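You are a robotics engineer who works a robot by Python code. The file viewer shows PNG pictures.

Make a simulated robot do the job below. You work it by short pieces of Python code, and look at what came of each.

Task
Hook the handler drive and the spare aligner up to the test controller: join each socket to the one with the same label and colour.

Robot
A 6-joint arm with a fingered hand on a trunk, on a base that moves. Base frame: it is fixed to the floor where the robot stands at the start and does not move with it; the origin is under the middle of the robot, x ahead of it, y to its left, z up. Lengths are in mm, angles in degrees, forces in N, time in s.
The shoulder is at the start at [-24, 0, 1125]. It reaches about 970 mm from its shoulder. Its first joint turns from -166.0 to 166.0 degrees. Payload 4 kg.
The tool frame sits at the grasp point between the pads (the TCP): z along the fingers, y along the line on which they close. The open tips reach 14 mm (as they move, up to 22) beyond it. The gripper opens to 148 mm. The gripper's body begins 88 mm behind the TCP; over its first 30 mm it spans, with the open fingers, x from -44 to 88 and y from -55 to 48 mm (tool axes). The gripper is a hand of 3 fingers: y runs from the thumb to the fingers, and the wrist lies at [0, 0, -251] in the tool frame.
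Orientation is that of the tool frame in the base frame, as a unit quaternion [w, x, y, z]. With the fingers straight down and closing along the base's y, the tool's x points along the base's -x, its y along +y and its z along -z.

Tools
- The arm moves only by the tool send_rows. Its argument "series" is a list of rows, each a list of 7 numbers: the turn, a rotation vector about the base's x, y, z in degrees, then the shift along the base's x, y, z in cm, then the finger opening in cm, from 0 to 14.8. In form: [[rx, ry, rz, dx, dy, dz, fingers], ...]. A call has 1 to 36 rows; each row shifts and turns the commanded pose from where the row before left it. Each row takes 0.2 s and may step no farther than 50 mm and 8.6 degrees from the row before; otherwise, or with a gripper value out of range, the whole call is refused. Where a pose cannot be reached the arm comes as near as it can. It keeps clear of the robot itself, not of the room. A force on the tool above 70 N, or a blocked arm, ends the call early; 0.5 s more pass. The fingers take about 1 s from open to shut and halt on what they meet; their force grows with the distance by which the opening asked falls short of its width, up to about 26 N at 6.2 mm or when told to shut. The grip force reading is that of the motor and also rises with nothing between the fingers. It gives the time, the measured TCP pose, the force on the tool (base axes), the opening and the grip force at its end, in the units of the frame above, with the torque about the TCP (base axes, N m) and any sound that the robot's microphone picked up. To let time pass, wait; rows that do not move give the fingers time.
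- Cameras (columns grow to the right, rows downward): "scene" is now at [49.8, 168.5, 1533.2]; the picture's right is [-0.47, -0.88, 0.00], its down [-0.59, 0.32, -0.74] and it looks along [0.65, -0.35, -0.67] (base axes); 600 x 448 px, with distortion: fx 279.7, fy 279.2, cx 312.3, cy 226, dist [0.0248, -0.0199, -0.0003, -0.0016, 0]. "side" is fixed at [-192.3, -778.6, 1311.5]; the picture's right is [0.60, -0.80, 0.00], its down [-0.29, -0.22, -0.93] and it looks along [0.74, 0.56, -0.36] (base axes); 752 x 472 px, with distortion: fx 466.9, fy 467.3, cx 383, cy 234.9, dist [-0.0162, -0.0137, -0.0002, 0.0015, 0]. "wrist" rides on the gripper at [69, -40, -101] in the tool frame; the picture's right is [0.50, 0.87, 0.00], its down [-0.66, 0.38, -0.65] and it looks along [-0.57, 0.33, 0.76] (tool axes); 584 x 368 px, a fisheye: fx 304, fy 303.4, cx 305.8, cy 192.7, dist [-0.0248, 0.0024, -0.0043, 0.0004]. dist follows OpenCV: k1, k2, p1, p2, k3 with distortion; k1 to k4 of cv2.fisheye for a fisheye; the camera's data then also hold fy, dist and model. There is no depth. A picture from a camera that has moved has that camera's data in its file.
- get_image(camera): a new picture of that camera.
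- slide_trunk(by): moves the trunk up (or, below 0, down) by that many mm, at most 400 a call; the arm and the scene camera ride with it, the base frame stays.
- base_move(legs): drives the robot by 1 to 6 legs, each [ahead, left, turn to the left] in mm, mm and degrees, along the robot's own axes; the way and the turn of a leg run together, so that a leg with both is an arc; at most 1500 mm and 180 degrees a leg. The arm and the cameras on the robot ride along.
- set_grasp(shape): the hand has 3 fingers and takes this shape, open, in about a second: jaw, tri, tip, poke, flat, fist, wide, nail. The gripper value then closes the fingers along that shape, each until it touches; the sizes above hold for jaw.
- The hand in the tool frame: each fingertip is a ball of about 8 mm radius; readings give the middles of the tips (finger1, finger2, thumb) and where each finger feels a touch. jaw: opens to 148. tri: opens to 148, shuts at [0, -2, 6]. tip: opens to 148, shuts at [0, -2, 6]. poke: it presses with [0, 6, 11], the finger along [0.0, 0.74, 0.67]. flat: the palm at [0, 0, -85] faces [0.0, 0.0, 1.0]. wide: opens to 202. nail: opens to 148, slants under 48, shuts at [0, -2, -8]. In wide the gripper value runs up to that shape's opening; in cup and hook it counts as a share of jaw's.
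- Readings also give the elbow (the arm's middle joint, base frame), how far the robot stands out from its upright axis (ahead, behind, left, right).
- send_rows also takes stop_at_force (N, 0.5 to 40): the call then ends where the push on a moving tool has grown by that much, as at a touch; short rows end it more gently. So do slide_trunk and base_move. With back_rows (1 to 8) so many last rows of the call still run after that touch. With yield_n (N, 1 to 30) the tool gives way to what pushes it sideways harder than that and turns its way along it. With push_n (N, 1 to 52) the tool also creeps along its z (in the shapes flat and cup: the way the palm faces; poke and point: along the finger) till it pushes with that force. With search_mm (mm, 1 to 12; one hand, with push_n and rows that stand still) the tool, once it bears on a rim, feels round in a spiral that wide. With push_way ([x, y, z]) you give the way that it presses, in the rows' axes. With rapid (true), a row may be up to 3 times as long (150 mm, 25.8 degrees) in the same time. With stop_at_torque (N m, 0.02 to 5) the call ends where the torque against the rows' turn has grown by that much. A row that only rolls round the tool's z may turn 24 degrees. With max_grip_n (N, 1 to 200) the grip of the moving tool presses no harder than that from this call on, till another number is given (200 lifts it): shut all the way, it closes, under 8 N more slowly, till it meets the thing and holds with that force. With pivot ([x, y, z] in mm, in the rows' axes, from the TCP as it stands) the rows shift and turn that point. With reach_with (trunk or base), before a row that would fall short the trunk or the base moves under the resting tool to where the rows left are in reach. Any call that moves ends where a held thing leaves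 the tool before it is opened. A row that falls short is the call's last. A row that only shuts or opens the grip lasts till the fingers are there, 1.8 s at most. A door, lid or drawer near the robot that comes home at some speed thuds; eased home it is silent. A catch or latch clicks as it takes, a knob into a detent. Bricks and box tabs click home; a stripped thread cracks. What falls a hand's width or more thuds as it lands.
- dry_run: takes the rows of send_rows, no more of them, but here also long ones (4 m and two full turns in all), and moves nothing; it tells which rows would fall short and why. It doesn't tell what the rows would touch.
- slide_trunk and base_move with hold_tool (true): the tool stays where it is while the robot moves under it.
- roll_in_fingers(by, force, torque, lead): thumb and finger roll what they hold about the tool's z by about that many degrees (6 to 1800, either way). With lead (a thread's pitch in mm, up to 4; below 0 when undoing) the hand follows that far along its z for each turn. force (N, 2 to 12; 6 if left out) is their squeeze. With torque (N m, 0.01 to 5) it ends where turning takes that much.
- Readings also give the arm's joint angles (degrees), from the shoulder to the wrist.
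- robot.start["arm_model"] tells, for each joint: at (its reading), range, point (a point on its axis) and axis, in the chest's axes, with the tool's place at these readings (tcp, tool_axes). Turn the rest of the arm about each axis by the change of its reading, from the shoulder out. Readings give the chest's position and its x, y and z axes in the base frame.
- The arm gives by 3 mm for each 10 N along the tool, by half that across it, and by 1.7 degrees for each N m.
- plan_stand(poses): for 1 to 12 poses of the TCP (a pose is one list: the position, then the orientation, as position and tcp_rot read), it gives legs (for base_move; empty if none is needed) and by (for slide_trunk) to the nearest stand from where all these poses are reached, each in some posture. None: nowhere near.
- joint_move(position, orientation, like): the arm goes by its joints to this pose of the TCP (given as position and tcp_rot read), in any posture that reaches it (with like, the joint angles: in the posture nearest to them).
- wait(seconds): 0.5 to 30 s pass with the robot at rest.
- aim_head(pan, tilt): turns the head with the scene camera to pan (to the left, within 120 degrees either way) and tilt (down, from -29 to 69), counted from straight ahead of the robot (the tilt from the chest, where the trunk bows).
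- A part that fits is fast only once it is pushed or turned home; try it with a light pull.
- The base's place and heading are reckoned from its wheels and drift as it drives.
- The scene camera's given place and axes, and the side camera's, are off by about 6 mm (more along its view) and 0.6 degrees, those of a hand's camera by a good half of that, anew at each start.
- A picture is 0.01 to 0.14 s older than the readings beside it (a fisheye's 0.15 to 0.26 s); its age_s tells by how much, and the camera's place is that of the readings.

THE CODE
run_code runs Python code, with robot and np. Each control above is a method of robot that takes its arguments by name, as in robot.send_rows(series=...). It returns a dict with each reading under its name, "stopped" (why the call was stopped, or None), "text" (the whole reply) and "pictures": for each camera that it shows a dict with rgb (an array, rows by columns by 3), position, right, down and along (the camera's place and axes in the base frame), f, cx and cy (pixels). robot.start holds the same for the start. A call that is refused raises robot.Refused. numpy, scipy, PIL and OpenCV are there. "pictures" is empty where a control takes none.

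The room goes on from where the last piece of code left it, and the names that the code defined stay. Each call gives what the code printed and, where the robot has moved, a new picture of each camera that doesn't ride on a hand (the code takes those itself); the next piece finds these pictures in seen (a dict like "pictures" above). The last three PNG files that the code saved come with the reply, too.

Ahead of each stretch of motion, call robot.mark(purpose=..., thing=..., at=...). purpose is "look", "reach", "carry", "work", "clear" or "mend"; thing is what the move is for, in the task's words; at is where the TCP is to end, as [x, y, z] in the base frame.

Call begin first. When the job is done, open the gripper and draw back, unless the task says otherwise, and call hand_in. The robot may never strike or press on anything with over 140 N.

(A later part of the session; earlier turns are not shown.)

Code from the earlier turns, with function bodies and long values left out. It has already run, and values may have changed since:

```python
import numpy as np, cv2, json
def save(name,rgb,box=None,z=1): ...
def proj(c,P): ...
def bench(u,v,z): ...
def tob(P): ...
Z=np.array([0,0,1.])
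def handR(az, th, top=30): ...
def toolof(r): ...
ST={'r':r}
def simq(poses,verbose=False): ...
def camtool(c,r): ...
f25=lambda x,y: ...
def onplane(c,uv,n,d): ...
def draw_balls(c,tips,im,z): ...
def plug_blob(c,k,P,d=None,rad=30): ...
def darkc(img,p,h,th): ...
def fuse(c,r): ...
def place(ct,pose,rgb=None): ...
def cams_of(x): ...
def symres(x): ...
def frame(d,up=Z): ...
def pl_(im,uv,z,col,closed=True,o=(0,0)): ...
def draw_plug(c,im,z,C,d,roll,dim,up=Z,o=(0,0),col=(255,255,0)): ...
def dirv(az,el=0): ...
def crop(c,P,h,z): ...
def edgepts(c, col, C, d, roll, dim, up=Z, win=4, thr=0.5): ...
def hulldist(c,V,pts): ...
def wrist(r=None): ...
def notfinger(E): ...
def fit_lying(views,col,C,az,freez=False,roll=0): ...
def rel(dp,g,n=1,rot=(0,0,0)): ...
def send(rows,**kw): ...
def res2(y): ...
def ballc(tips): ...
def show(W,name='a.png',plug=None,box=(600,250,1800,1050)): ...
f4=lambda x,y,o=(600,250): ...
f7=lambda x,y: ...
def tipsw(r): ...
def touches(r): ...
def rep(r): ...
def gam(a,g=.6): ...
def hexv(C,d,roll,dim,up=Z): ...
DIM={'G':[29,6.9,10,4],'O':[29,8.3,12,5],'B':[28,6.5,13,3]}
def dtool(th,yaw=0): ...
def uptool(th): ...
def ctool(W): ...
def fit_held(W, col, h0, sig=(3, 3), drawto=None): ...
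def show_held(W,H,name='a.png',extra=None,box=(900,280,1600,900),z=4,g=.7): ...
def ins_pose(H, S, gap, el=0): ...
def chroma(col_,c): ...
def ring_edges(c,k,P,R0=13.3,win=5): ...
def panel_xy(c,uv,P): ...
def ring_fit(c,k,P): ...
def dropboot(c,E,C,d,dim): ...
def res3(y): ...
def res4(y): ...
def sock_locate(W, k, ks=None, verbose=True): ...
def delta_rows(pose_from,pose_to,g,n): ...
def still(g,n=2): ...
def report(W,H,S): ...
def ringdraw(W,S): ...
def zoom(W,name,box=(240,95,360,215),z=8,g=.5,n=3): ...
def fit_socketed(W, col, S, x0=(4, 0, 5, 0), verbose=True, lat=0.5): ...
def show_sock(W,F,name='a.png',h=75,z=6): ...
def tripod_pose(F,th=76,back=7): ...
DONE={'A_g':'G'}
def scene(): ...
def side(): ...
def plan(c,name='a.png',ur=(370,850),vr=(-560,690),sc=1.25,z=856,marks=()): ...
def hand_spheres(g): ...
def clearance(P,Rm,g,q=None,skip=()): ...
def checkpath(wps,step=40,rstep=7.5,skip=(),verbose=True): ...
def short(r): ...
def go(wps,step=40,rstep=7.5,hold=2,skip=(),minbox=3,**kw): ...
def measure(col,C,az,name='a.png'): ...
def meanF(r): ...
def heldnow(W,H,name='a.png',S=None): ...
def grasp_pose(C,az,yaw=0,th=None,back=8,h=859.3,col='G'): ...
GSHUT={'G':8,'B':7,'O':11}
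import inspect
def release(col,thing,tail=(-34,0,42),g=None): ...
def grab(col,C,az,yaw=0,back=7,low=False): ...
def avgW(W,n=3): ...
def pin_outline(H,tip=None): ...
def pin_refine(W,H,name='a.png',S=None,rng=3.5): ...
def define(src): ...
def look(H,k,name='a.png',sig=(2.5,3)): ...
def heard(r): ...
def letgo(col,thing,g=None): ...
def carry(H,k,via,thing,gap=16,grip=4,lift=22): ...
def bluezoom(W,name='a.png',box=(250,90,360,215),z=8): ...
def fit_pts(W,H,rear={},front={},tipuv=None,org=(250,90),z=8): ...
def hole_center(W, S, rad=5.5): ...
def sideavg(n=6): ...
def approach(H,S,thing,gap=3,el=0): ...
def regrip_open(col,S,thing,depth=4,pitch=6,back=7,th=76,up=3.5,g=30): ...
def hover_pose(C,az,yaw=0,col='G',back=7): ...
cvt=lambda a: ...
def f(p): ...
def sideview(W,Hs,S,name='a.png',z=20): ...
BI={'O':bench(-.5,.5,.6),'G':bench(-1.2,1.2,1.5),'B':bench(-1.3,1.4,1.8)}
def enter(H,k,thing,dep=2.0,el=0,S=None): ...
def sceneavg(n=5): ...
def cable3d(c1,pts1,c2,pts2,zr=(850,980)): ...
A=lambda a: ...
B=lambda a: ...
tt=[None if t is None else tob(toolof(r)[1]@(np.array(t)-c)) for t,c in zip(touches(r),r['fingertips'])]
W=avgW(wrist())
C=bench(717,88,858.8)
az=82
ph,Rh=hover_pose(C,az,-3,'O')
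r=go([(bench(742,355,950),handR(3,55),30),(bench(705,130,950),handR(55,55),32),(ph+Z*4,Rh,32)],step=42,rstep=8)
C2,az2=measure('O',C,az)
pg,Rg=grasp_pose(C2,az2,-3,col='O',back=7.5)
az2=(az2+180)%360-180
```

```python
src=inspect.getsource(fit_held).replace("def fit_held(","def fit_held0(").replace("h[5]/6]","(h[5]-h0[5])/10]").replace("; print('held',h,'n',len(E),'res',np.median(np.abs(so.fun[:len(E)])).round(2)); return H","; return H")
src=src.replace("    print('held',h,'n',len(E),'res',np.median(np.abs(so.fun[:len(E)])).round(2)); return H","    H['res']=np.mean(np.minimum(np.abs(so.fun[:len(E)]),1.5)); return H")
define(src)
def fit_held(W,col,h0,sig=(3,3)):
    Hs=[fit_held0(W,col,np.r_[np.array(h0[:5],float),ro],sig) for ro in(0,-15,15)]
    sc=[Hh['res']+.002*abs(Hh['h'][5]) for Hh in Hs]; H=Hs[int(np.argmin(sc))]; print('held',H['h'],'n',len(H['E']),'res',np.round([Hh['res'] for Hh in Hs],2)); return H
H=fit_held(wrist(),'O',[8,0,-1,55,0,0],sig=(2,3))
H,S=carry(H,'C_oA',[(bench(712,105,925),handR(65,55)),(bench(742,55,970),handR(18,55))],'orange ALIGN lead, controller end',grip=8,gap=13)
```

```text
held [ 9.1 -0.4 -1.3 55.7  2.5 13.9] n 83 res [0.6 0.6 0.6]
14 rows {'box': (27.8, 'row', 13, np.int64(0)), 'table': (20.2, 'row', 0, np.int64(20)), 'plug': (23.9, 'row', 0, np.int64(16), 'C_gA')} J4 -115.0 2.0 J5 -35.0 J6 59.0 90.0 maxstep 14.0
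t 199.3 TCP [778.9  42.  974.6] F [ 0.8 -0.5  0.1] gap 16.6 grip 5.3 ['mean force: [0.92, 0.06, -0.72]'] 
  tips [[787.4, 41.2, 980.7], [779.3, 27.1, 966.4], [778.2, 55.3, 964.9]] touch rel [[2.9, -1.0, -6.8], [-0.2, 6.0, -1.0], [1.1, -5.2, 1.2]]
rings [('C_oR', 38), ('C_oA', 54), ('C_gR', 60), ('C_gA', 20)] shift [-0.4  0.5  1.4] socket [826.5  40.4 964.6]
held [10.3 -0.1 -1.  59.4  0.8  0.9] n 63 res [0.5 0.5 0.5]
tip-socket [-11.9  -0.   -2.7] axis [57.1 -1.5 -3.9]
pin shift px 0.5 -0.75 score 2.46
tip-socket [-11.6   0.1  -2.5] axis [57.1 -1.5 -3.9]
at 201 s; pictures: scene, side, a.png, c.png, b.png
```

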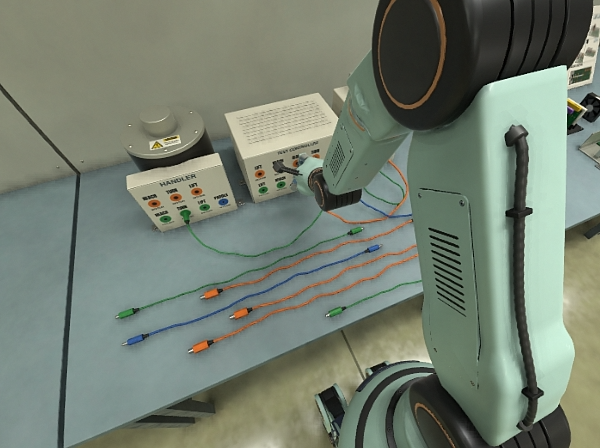

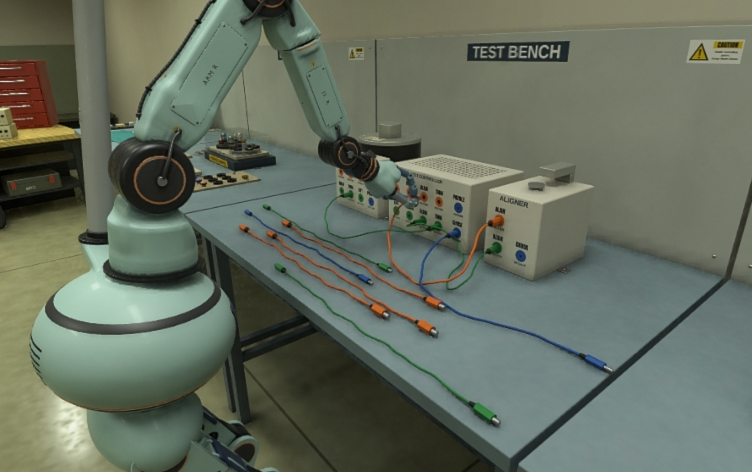

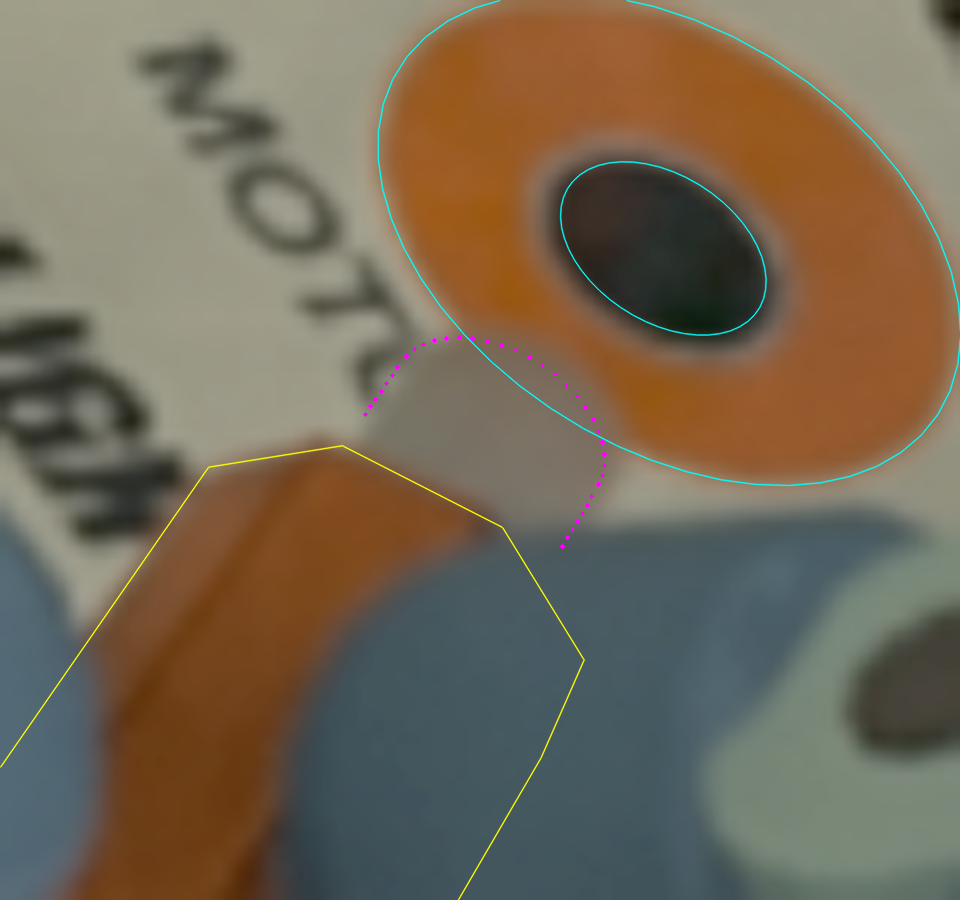

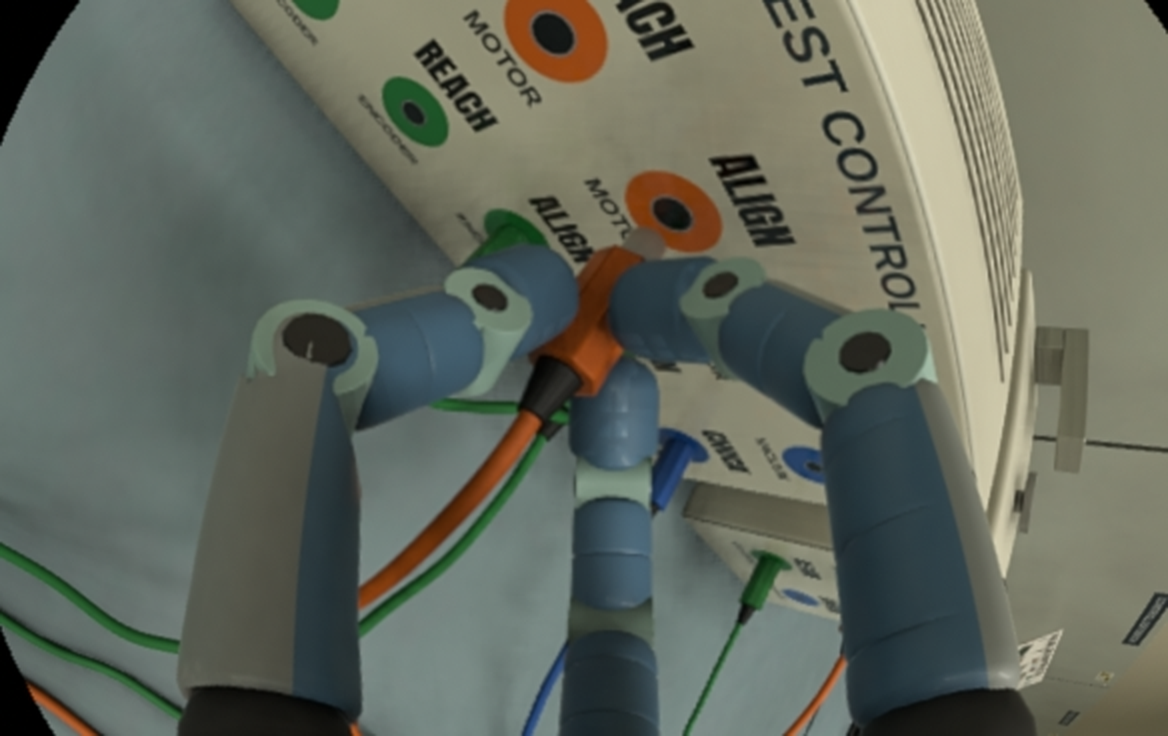

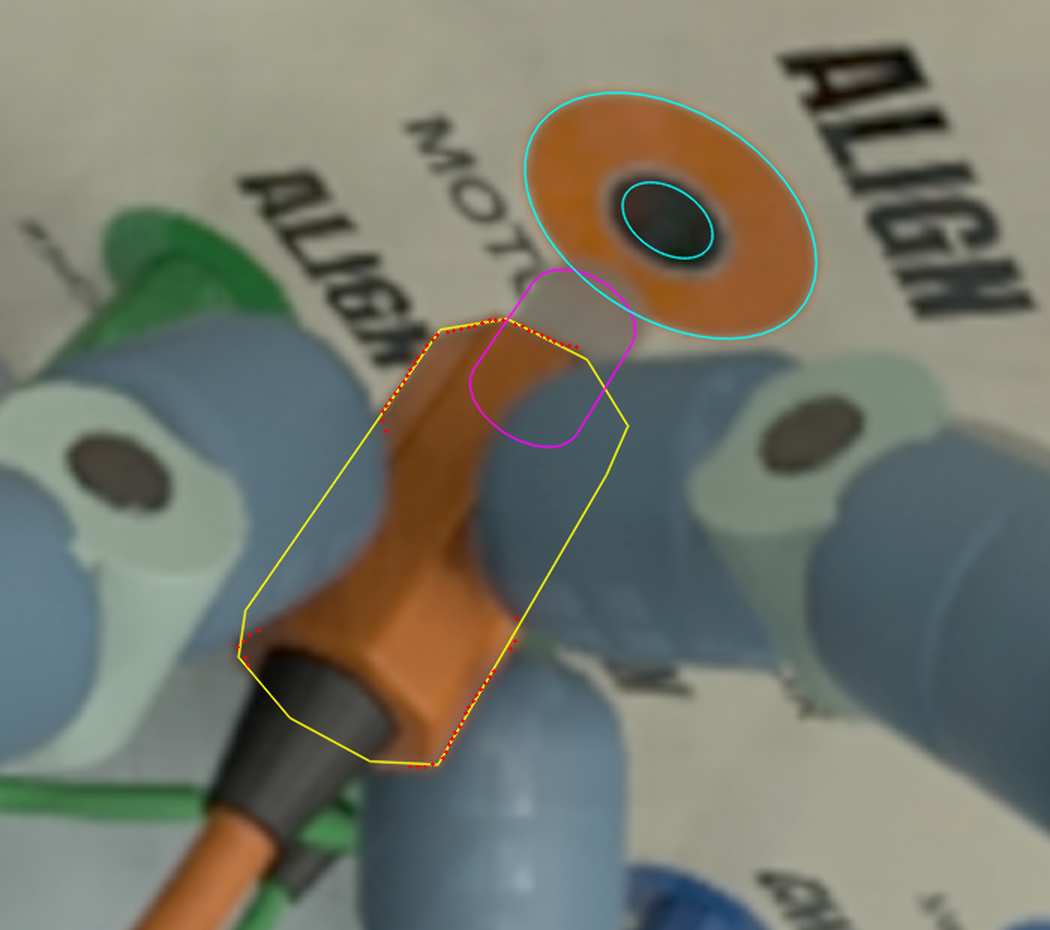

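```python
def approach(H,S,k,thing,gap=3.5,el=0):
    col=H['col']; g=GSHUT[col]; W=ST['W']
    robot.mark(purpose='work',thing=thing,at=[float(a) for a in ins_pose(H,S,-DIM[col][2])[0]])
    r=send(delta_rows(W['pose'],ins_pose(H,S+BI[col],gap,el),g,2)+still(g,2)); rep(r)
    H,S=look(H,k); p_,R_=ST['W']['pose']; e=tob(p_+R_@H['tip']-S-BI[col]); print('err',e); return H,S,e
def goin(H,k,e,dep=2.8,dz=0):
    g=GSHUT[H['col']]; a=max(min(1,-e[0]-1.5),0)
    r=send(rel(bench(a,-e[1],-e[2]),g,1)+rel(bench(-e[0]-a+dep-1,0,0),g,2)+rel(bench(1,0,dz),g,1)+still(g,2)); rep(r); print('F',tob(meanF(r)))
    H,S=look(H,k); zoom(ST['W'],'b.png',(240,90,370,215),7,.6); return H,S
H,S,e=approach(H,S,'C_oA','orange ALIGN lead, controller end',el=-2)
```

```text
t 201.7 TCP [784.6  42.4 975.4] F [-0.5  0.3 -0.5] gap 16.5 grip 5.6 ['mean force: [-0.09, 0.37, -0.35]'] 
  tips [[792.2, 42.7, 981.2], [784.5, 27.8, 966.5], [785.9, 56.3, 965.9]] touch rel [[1.9, -1.5, -7.1], [0.9, 6.0, -1.1], [-1.2, -5.3, 0.4]]
rings [('C_oR', 42), ('C_oA', 37), ('C_gR', 54), ('C_oT', 26)] shift [-0.6  0.9  0.9] socket [826.2  40.8 964.1]
held [ 9.4  0.2 -1.1 56.2  0.4 -2.6] n 57 res [0.4 0.4 0.4]
tip-socket [-5.4  0.8  1.9] axis [57.3 -0.3  1.2]
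pin shift px 1.0 -1.0 score 2.35
tip-socket [-4.8  0.9  2.3] axis [57.3 -0.3  1.2]
err [-4.3  0.4  1.7]
at 202 s; pictures: scene, side, a.png
```

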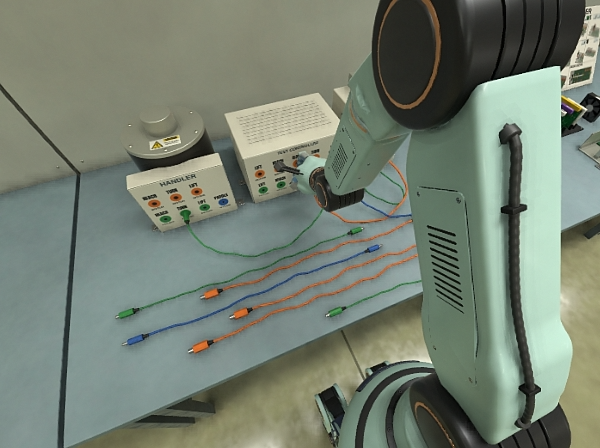

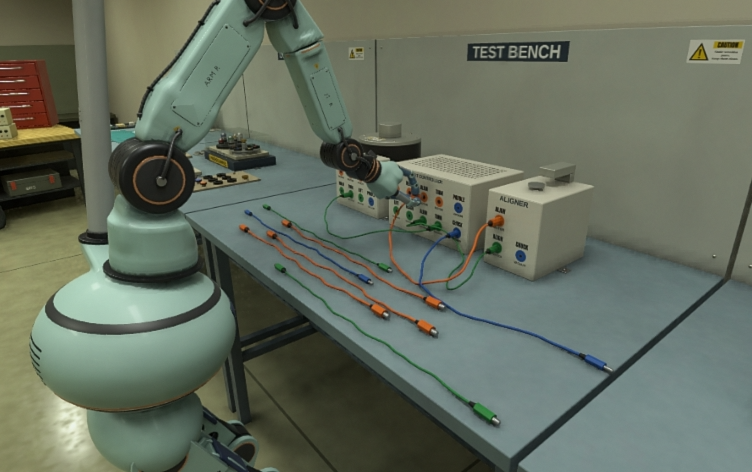

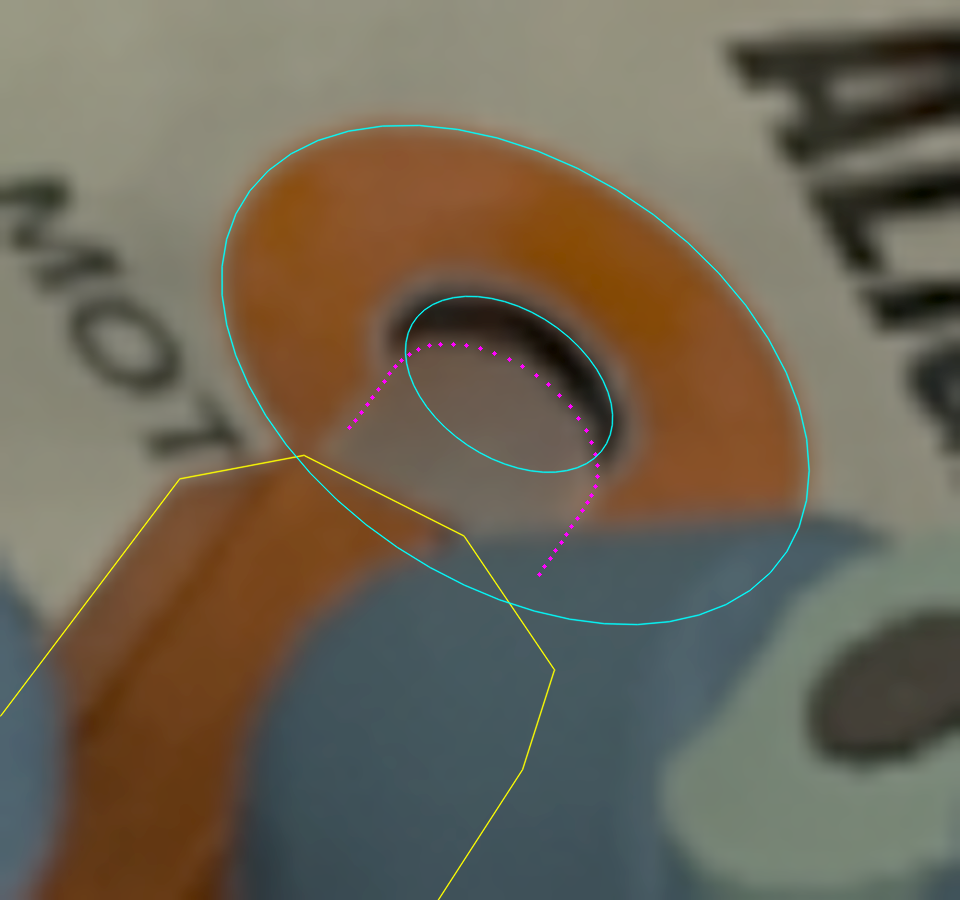

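```python
H,S=goin(H,'C_oA',np.array([-3.7,0,.5]))
```

```text
t 203.5 TCP [790.5  41.7 976.4] F [-1.9  0.6 -0.3] gap 17.2 grip 8.4 ['mean force: [-2.5, 0.27, -0.34]'] 
  tips [[798.0, 42.0, 982.2], [789.9, 27.9, 965.7], [790.2, 56.3, 967.3]] touch rel [[4.9, -3.4, -7.1], [-0.2, 5.6, 1.2], [0.2, -5.8, 0.5]]
F [-2.5 -0.3 -0.3]
rings [('C_oR', 46), ('C_oA', 34), ('C_gR', 46), ('C_oT', 36)] shift [-0.3  0.4  1.2] socket [826.6  40.3 964.4]
held [ 9.8 -0.1 -0.7 56.7  0.5  6.3] n 57 res [0.5 0.5 0.5]
tip-socket [-0.6  1.1  2.2] axis [57.3 -0.2  0.7]
pin shift px -0.25 -1.0 score 0.68
tip-socket [-0.4  1.6  2.2] axis [57.3 -0.2  0.7]
at 203 s; pictures: scene, side, a.png, b.png
```

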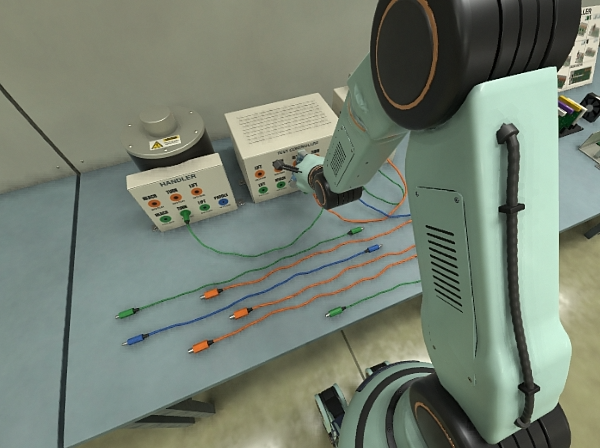

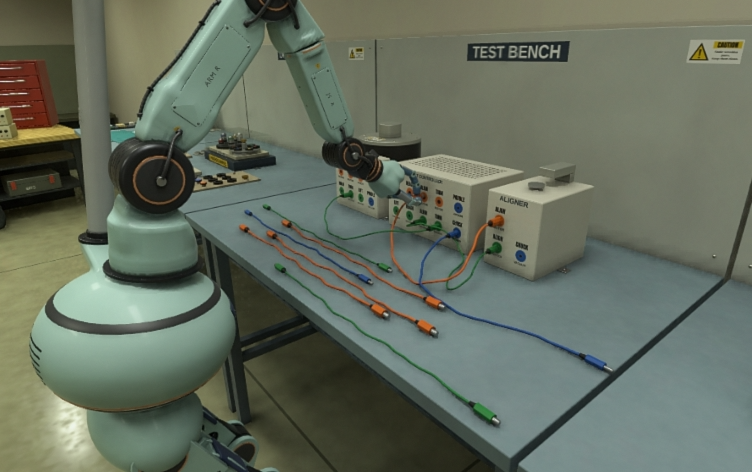

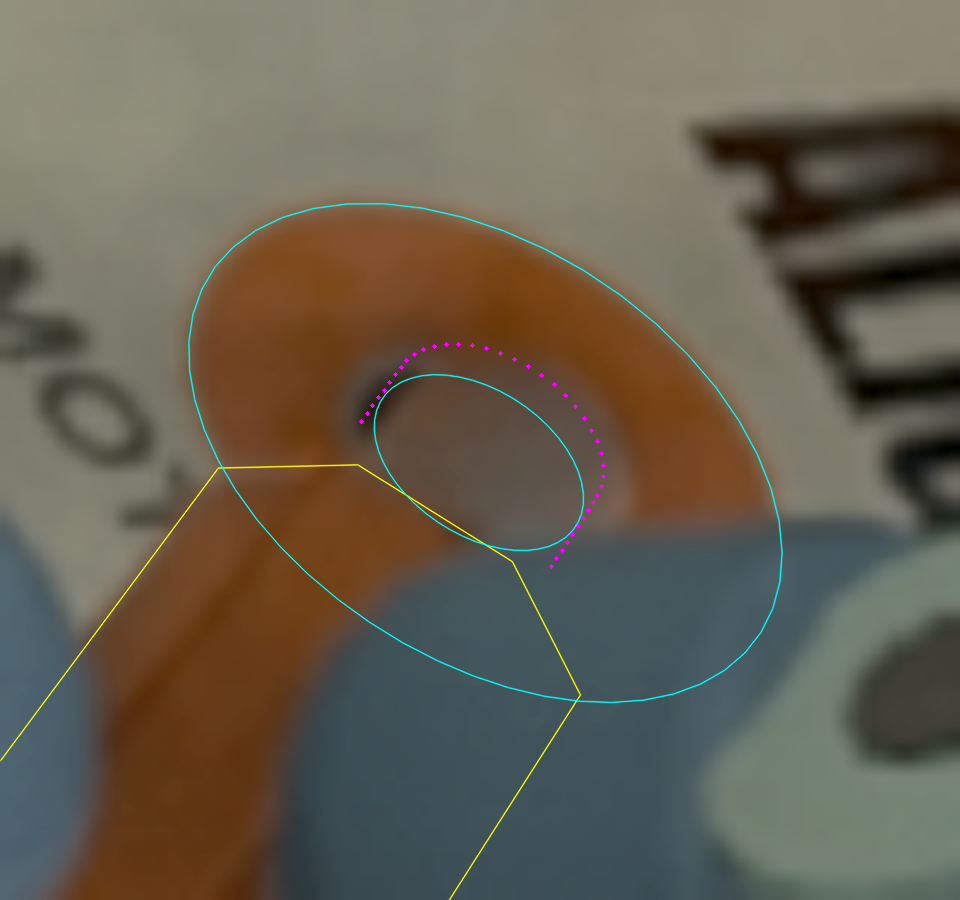

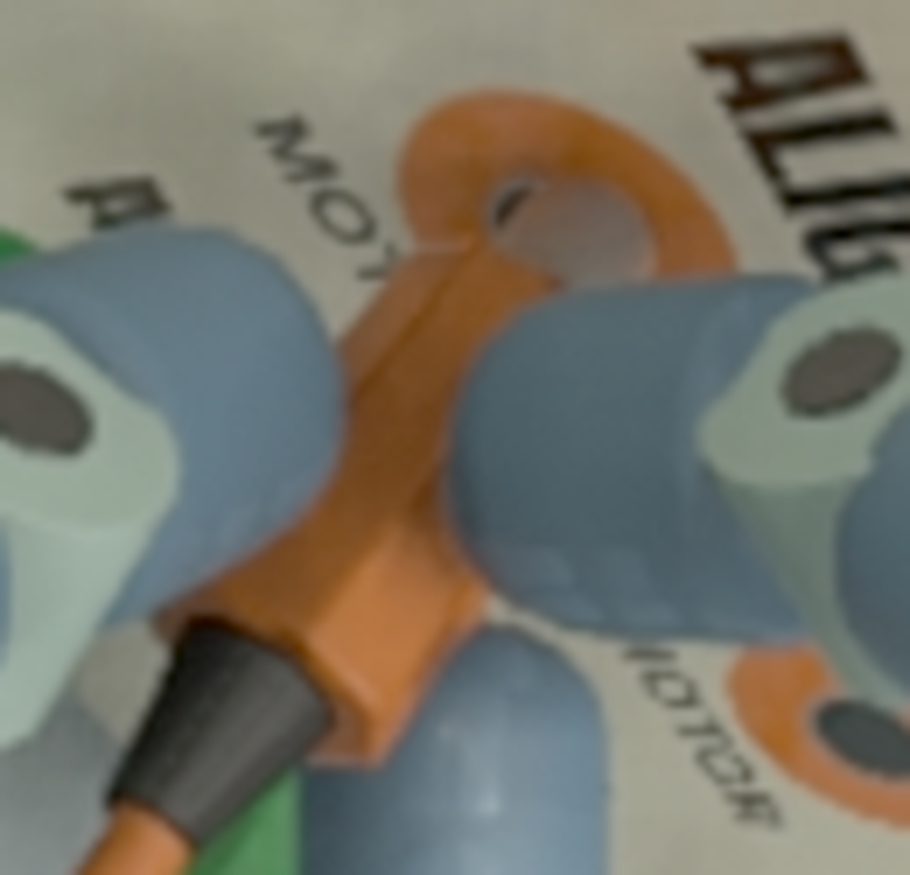

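```python
g=8
r=send(rel(bench(-2.4,0,-.6),g,1)+rel(bench(0,-.4,-1.4),g,1)+rel(bench(4.4,0,0),g,3)+still(g,2)); rep(r); print('F',tob(meanF(r)))
H,S=look(H,'C_oA'); zoom(ST['W'],'b.png',(240,90,370,215),7,.6)
```

```text
t 205.1 TCP [791.2  40.  974.1] F [-2.6 -1.2 -0.8] gap 16.9 grip 8.4 ['mean force: [-2.02, 0.14, -0.83]'] 
  tips [[796.7, 39.7, 979.3], [791.5, 25.5, 965.7], [791.9, 53.6, 964.0]] touch rel [[4.9, -2.4, -6.5], [0.4, 5.3, -1.5], [-0.2, -4.5, 1.5]]
F [-2.  -0.3 -0.8]
rings [('C_oR', 46), ('C_oA', 32), ('C_gR', 44), ('C_oT', 38)] shift [-1.3  0.1  0.9] socket [825.6  40.  964.1]
held [ 8.7  0.1 -1.3 56.4  1.1  6.1] n 53 res [0.5 0.5 0.5]
tip-socket [ 1.5  0.6 -0.3] axis [57.3  0.3  0.9]
pin shift px 0.25 1.25 score 1.2
tip-socket [ 1.1  0.1 -0.3] axis [57.3  0.3  0.9]
at 205 s; pictures: scene, side, a.png, b.png
```

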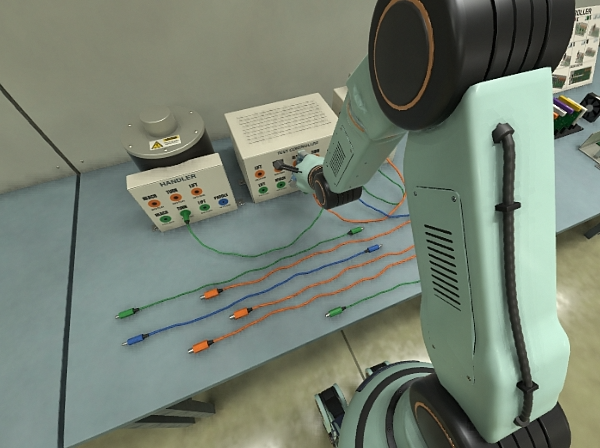

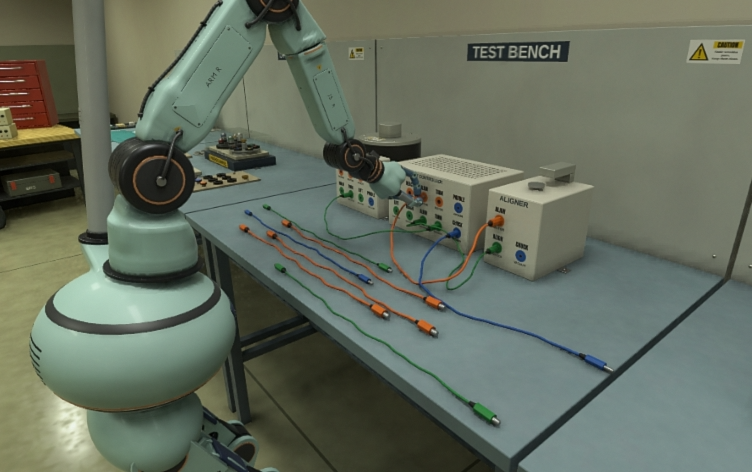

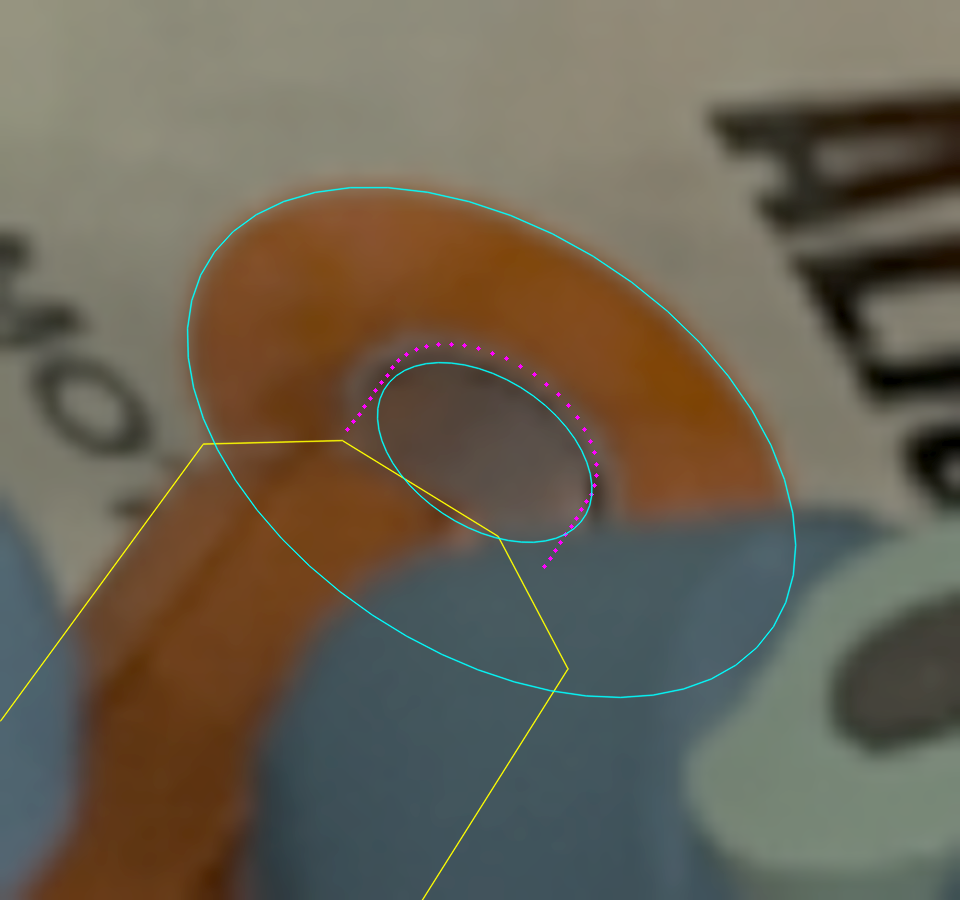

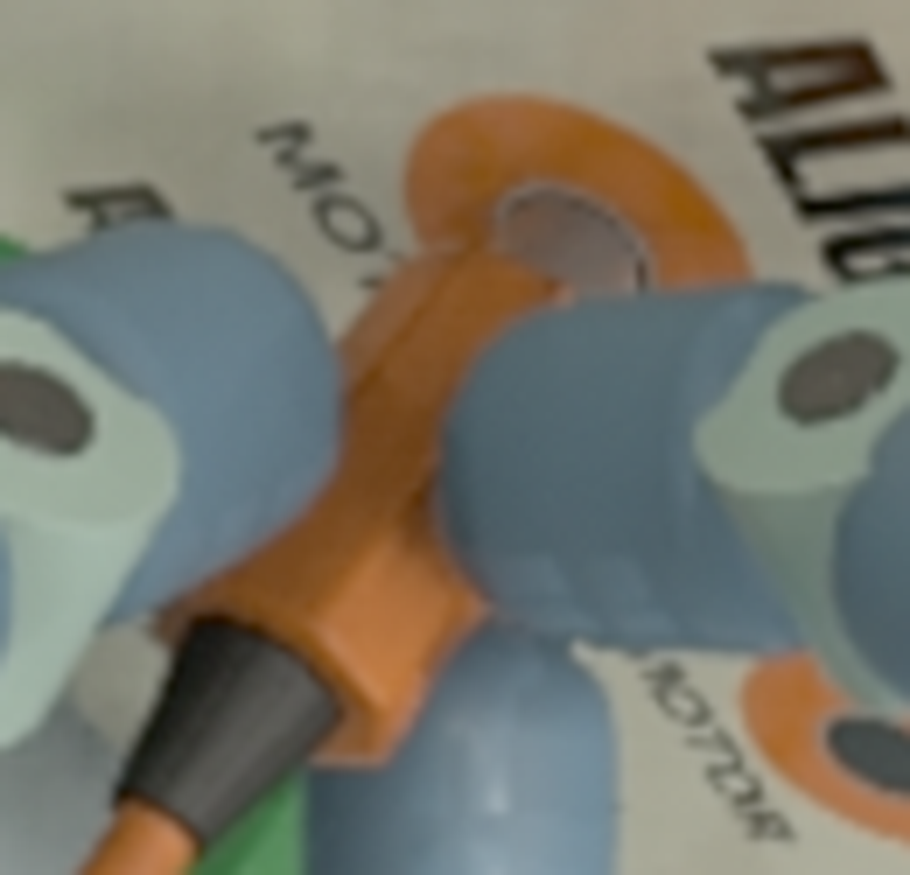

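```python
def pushhome(d=14,dv=0,dz=.5,grip=14,firm=1):
    r=send(rel(bench(.6,dv,dz),0,1)+still(0,firm)+rel(bench(d,0,0),0,7)+still(0,2),max_grip_n=grip,stop_at_force=14); rep(r); print('F',tob(meanF(r)))
    W=avgW(wrist()); zoom(W,'b.png',(240,90,370,215),7,.6); return r
r=pushhome(14,.3,.6,firm=0)
```

```text
Traceback (most recent call last):
  File "code137", line 4, in <module>
    r=pushhome(14,.3,.6,firm=0)
  File "code137", line 2, in pushhome
    r=send(rel(bench(.6,dv,dz),0,1)+still(0,firm)+rel(bench(d,0,0),0,7)+still(0,2),max_grip_n=grip,stop_at_force=14); rep(r); print('F',tob(meanF(r)))
                                    ~~~~~^^^^^^^^
  File "code40", line 4, in still
    def still(g,n=2): return rel((0,0,0),g,n)
                             ~~~^^^^^^^^^^^^^
  File "code16", line 19, in rel
    def rel(dp,g,n=1,rot=(0,0,0)): return [[*[float(a)/n for a in rot],*[float(a)/10/n for a in dp],g/10]]*n
                                              ~~~~~~~~^~
ZeroDivisionError: float division by zero
at 205 s; pictures: none, as the robot has not moved
```

```python
def still(g,n=2): return rel((0,0,0),g,n) if n else []
r=pushhome(14,.3,.6,firm=0)
```

```text
t 207.5 TCP [804.3  42.5 975.1] F [-10.1  -0.9   1. ] gap 17.4 grip 14.0 ['mean force: [-9.25, 1.65, 1.47]', 'heard: snap'] 
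  tips [[808.2, 43.0, 979.7], [804.5, 29.3, 966.7], [805.1, 54.9, 966.2]] touch rel [[6.6, -4.0, -6.5], [-0.5, 4.7, -0.9], [-0.4, -3.8, 0.2]]
F [-9.4 -0.6  1.5]
at 208 s; pictures: scene, side, b.png
```

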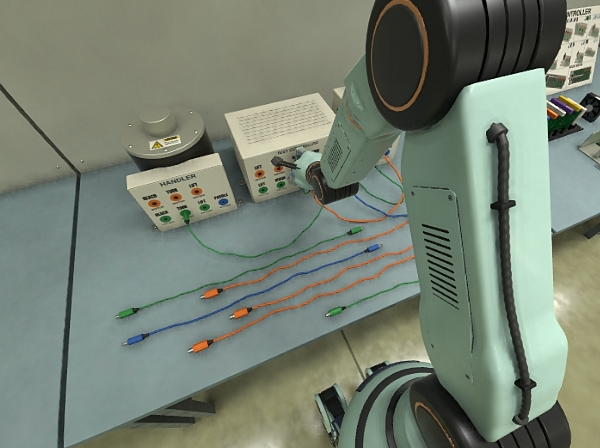

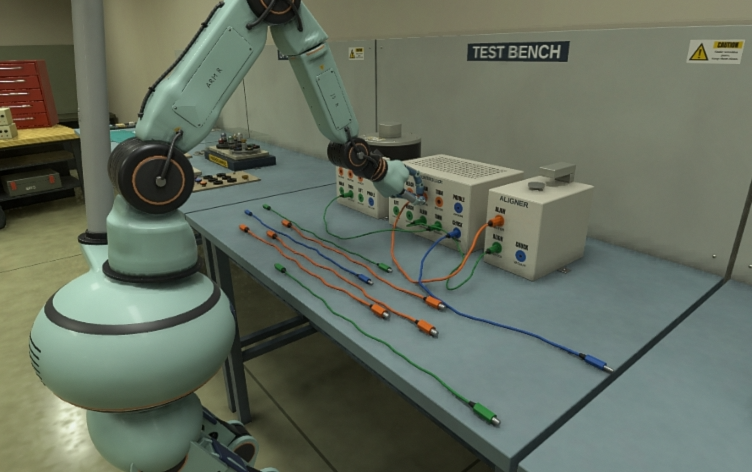

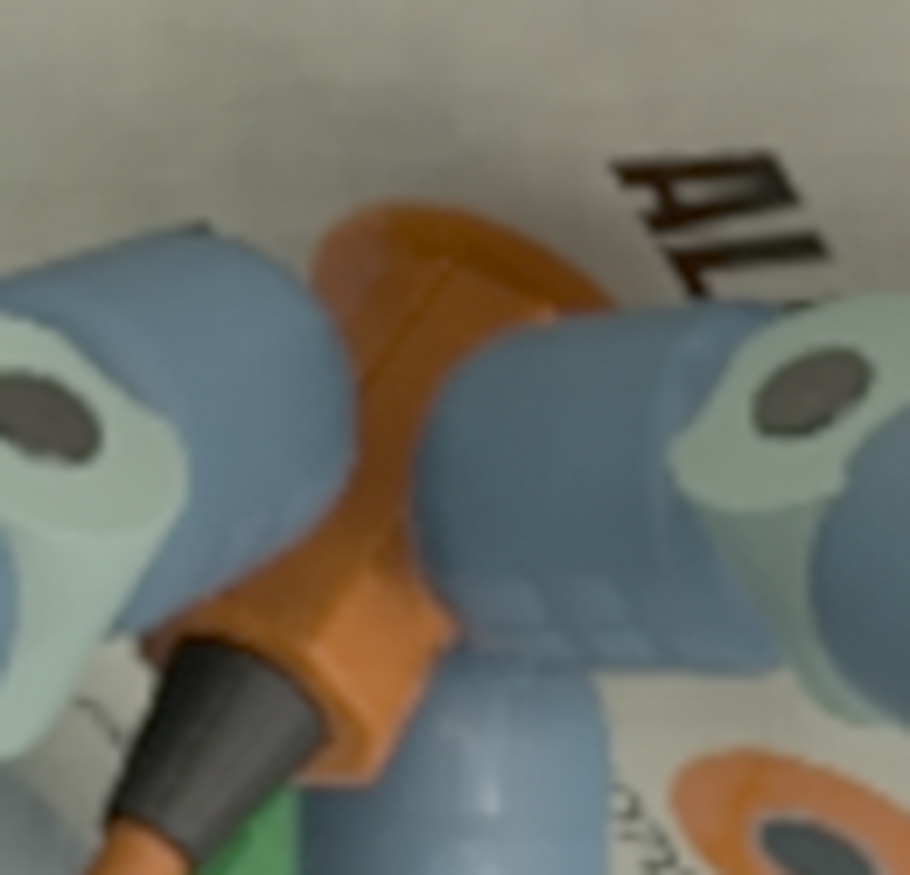

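```python
DONE['C_oA']='O'
C=bench(645,-541,856.7); az=-91
r=letgo('O','orange ALIGN lead')
ph,Rh=hover_pose(C,az,0,'B')
robot.mark(purpose='reach',thing='blue CHUCK lead, aligner end',at=[float(a) for a in grasp_pose(C,az,col='B')[0]])
r=go([(bench(738,30,1005),handR(0,55),30),(bench(675,-280,985),handR(-48,55),28),(ph+Z*2-dirv(az)*4,Rh,28)],step=46,rstep=8)
W=avgW(wrist()); ST['W']=W; C2,az2=measure('B',C,az); save('c.png',ST['W']['rgb'],None,2)
uv=proj(W,C2)[0].astype(int); org=uv-[40,45]; print(org); zoom(W,'b.png',(org[0],org[1],org[0]+80,org[1]+90),11,.7)
```

```text
t 208.8 TCP [786.2  42.4 974.9] F [-0.6  0.6 -0.7] gap 33.4 grip 0.1 [] 
17 rows {'box': (34.0, 'row', 0, np.int64(0)), 'table': (16.2, 'row', 16, np.int64(10)), 'plug': (17.7, 'row', 0, np.int64(20), 'C_oA')} J4 -6.0 91.0 J5 -31.0 J6 11.0 63.0 maxstep 11.0
t 212.7 TCP [ 645.8 -510.   887.7] F [ 0.3 -0.1 -0.2] gap 28.6 grip 0.2 ['mean force: [0.02, -0.05, -0.38]'] 
plug [ 648.5 -537.9  856.7] -90.1 moved [ 3.5  3.1 -0. ] n 69 res 0.19
[242  85]
at 213 s; pictures: scene, side, a.png, c.png, b.png
```

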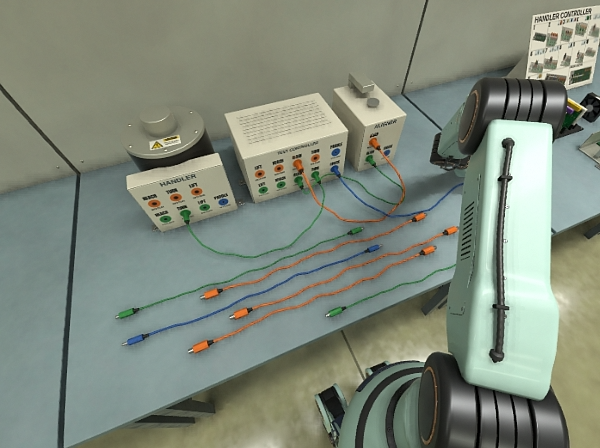

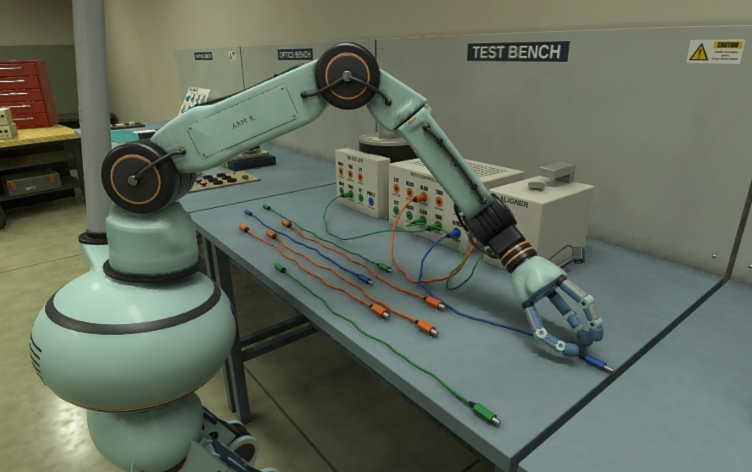

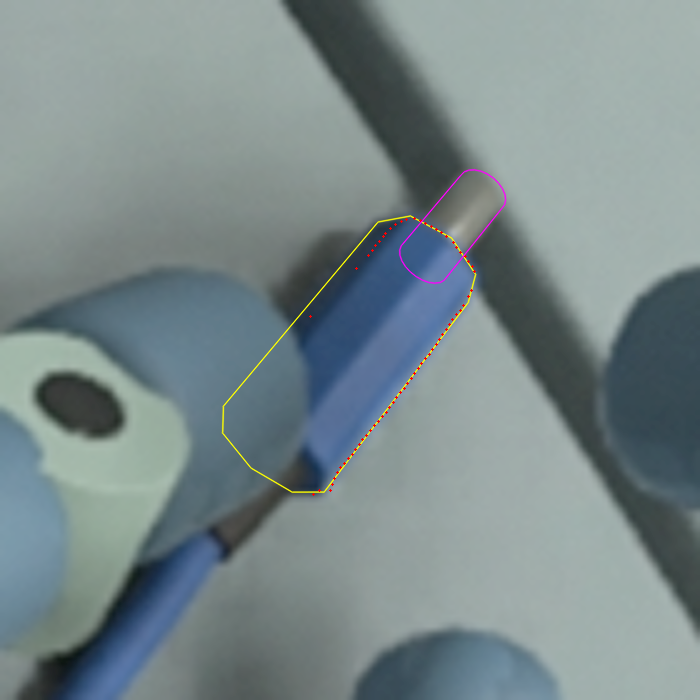

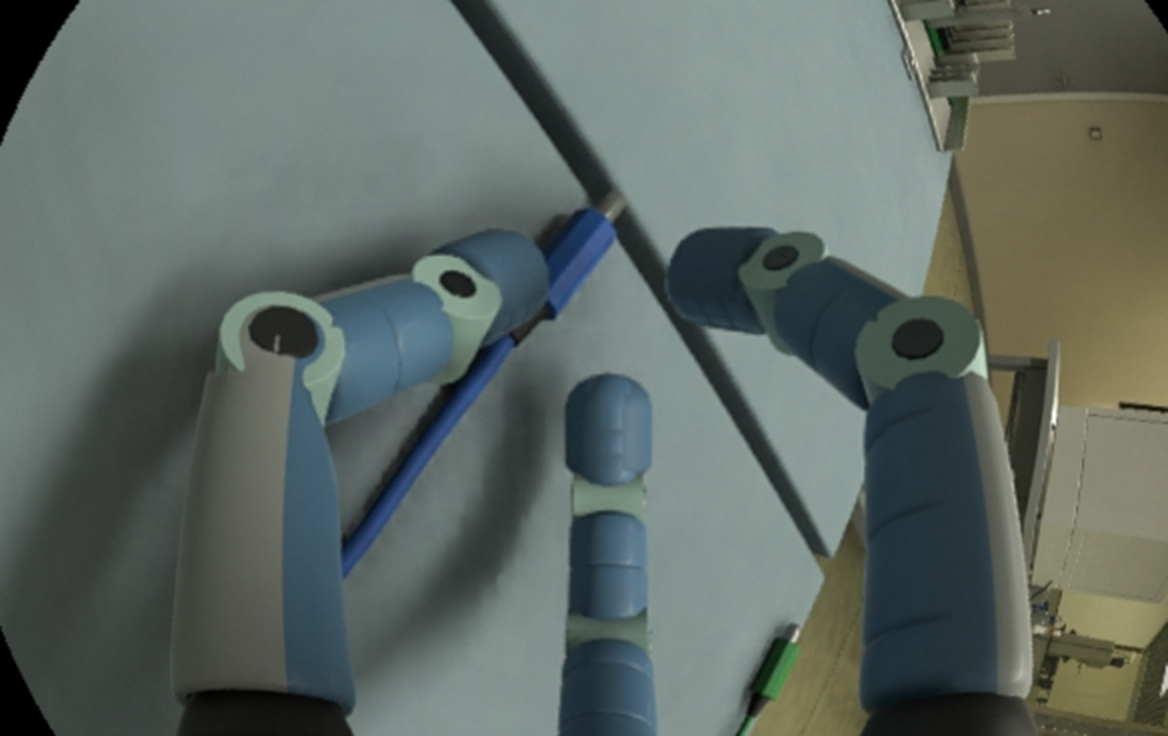

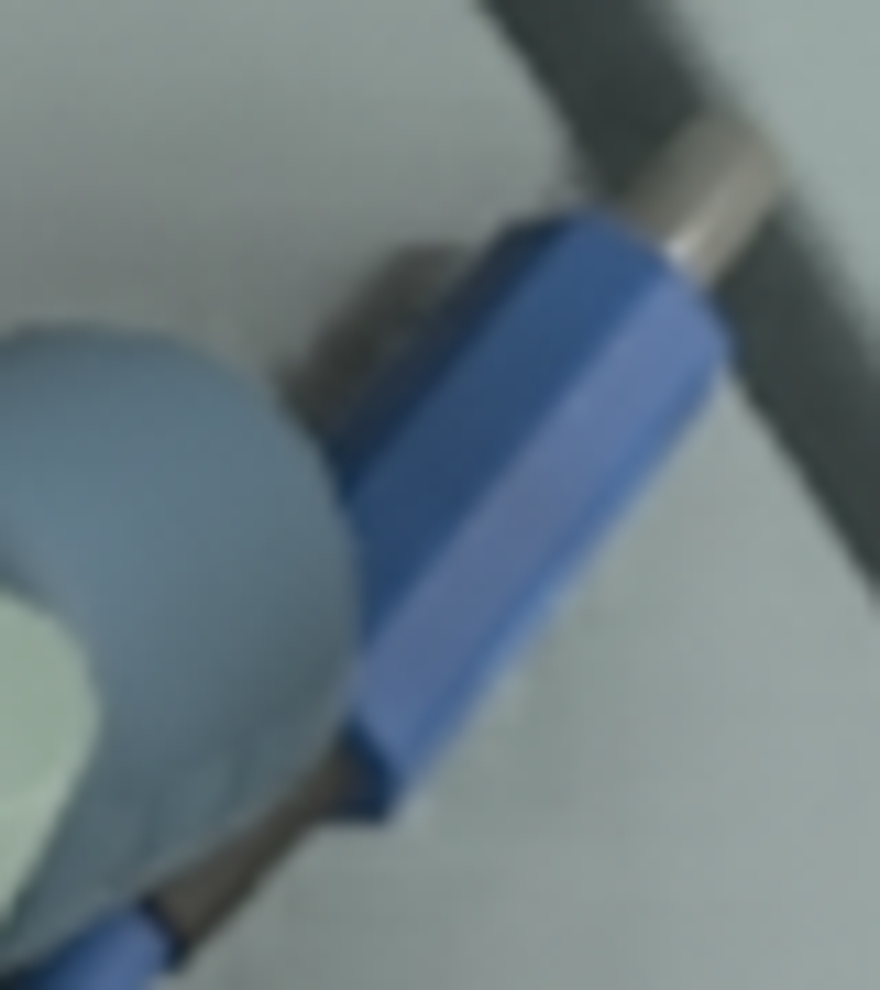

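```python
H=grab('B',C2,az2,0,back=8,pre=5)
Wg=avgW(wrist()); bluezoom(Wg,'b.png')
```

```text
t 214.0 TCP [ 648.8 -530.   871.1] F [ 1.3 -1.6  1.8] gap 28.7 grip 0.1 ['mean force: [0.63, -0.4, 2.55]'] 
  tips [[649.4, -548.0, 886.6], [629.7, -528.7, 857.8], [667.7, -528.7, 858.4]] touch rel [None, None, [-0.3, -4.2, -9.6]]
t 215.1 TCP [ 650.2 -528.6  866.5] F [ 1.5 -0.1  2.8] gap 15.0 grip 2.6 ['mean force: [1.45, -0.29, 3.05]'] 
  tips [[649.4, -538.2, 873.3], [638.1, -529.3, 858.0], [663.2, -528.8, 857.3]] touch rel [None, [5.6, 0.5, 0.1], [-4.0, -3.5, -5.1]]
held [ 8.9 -0.  -1.6 56.1  6.2  5.7] n 36 res [0.5 0.5 0.5]
at 215 s; pictures: scene, side, a.png, c.png, b.png
```

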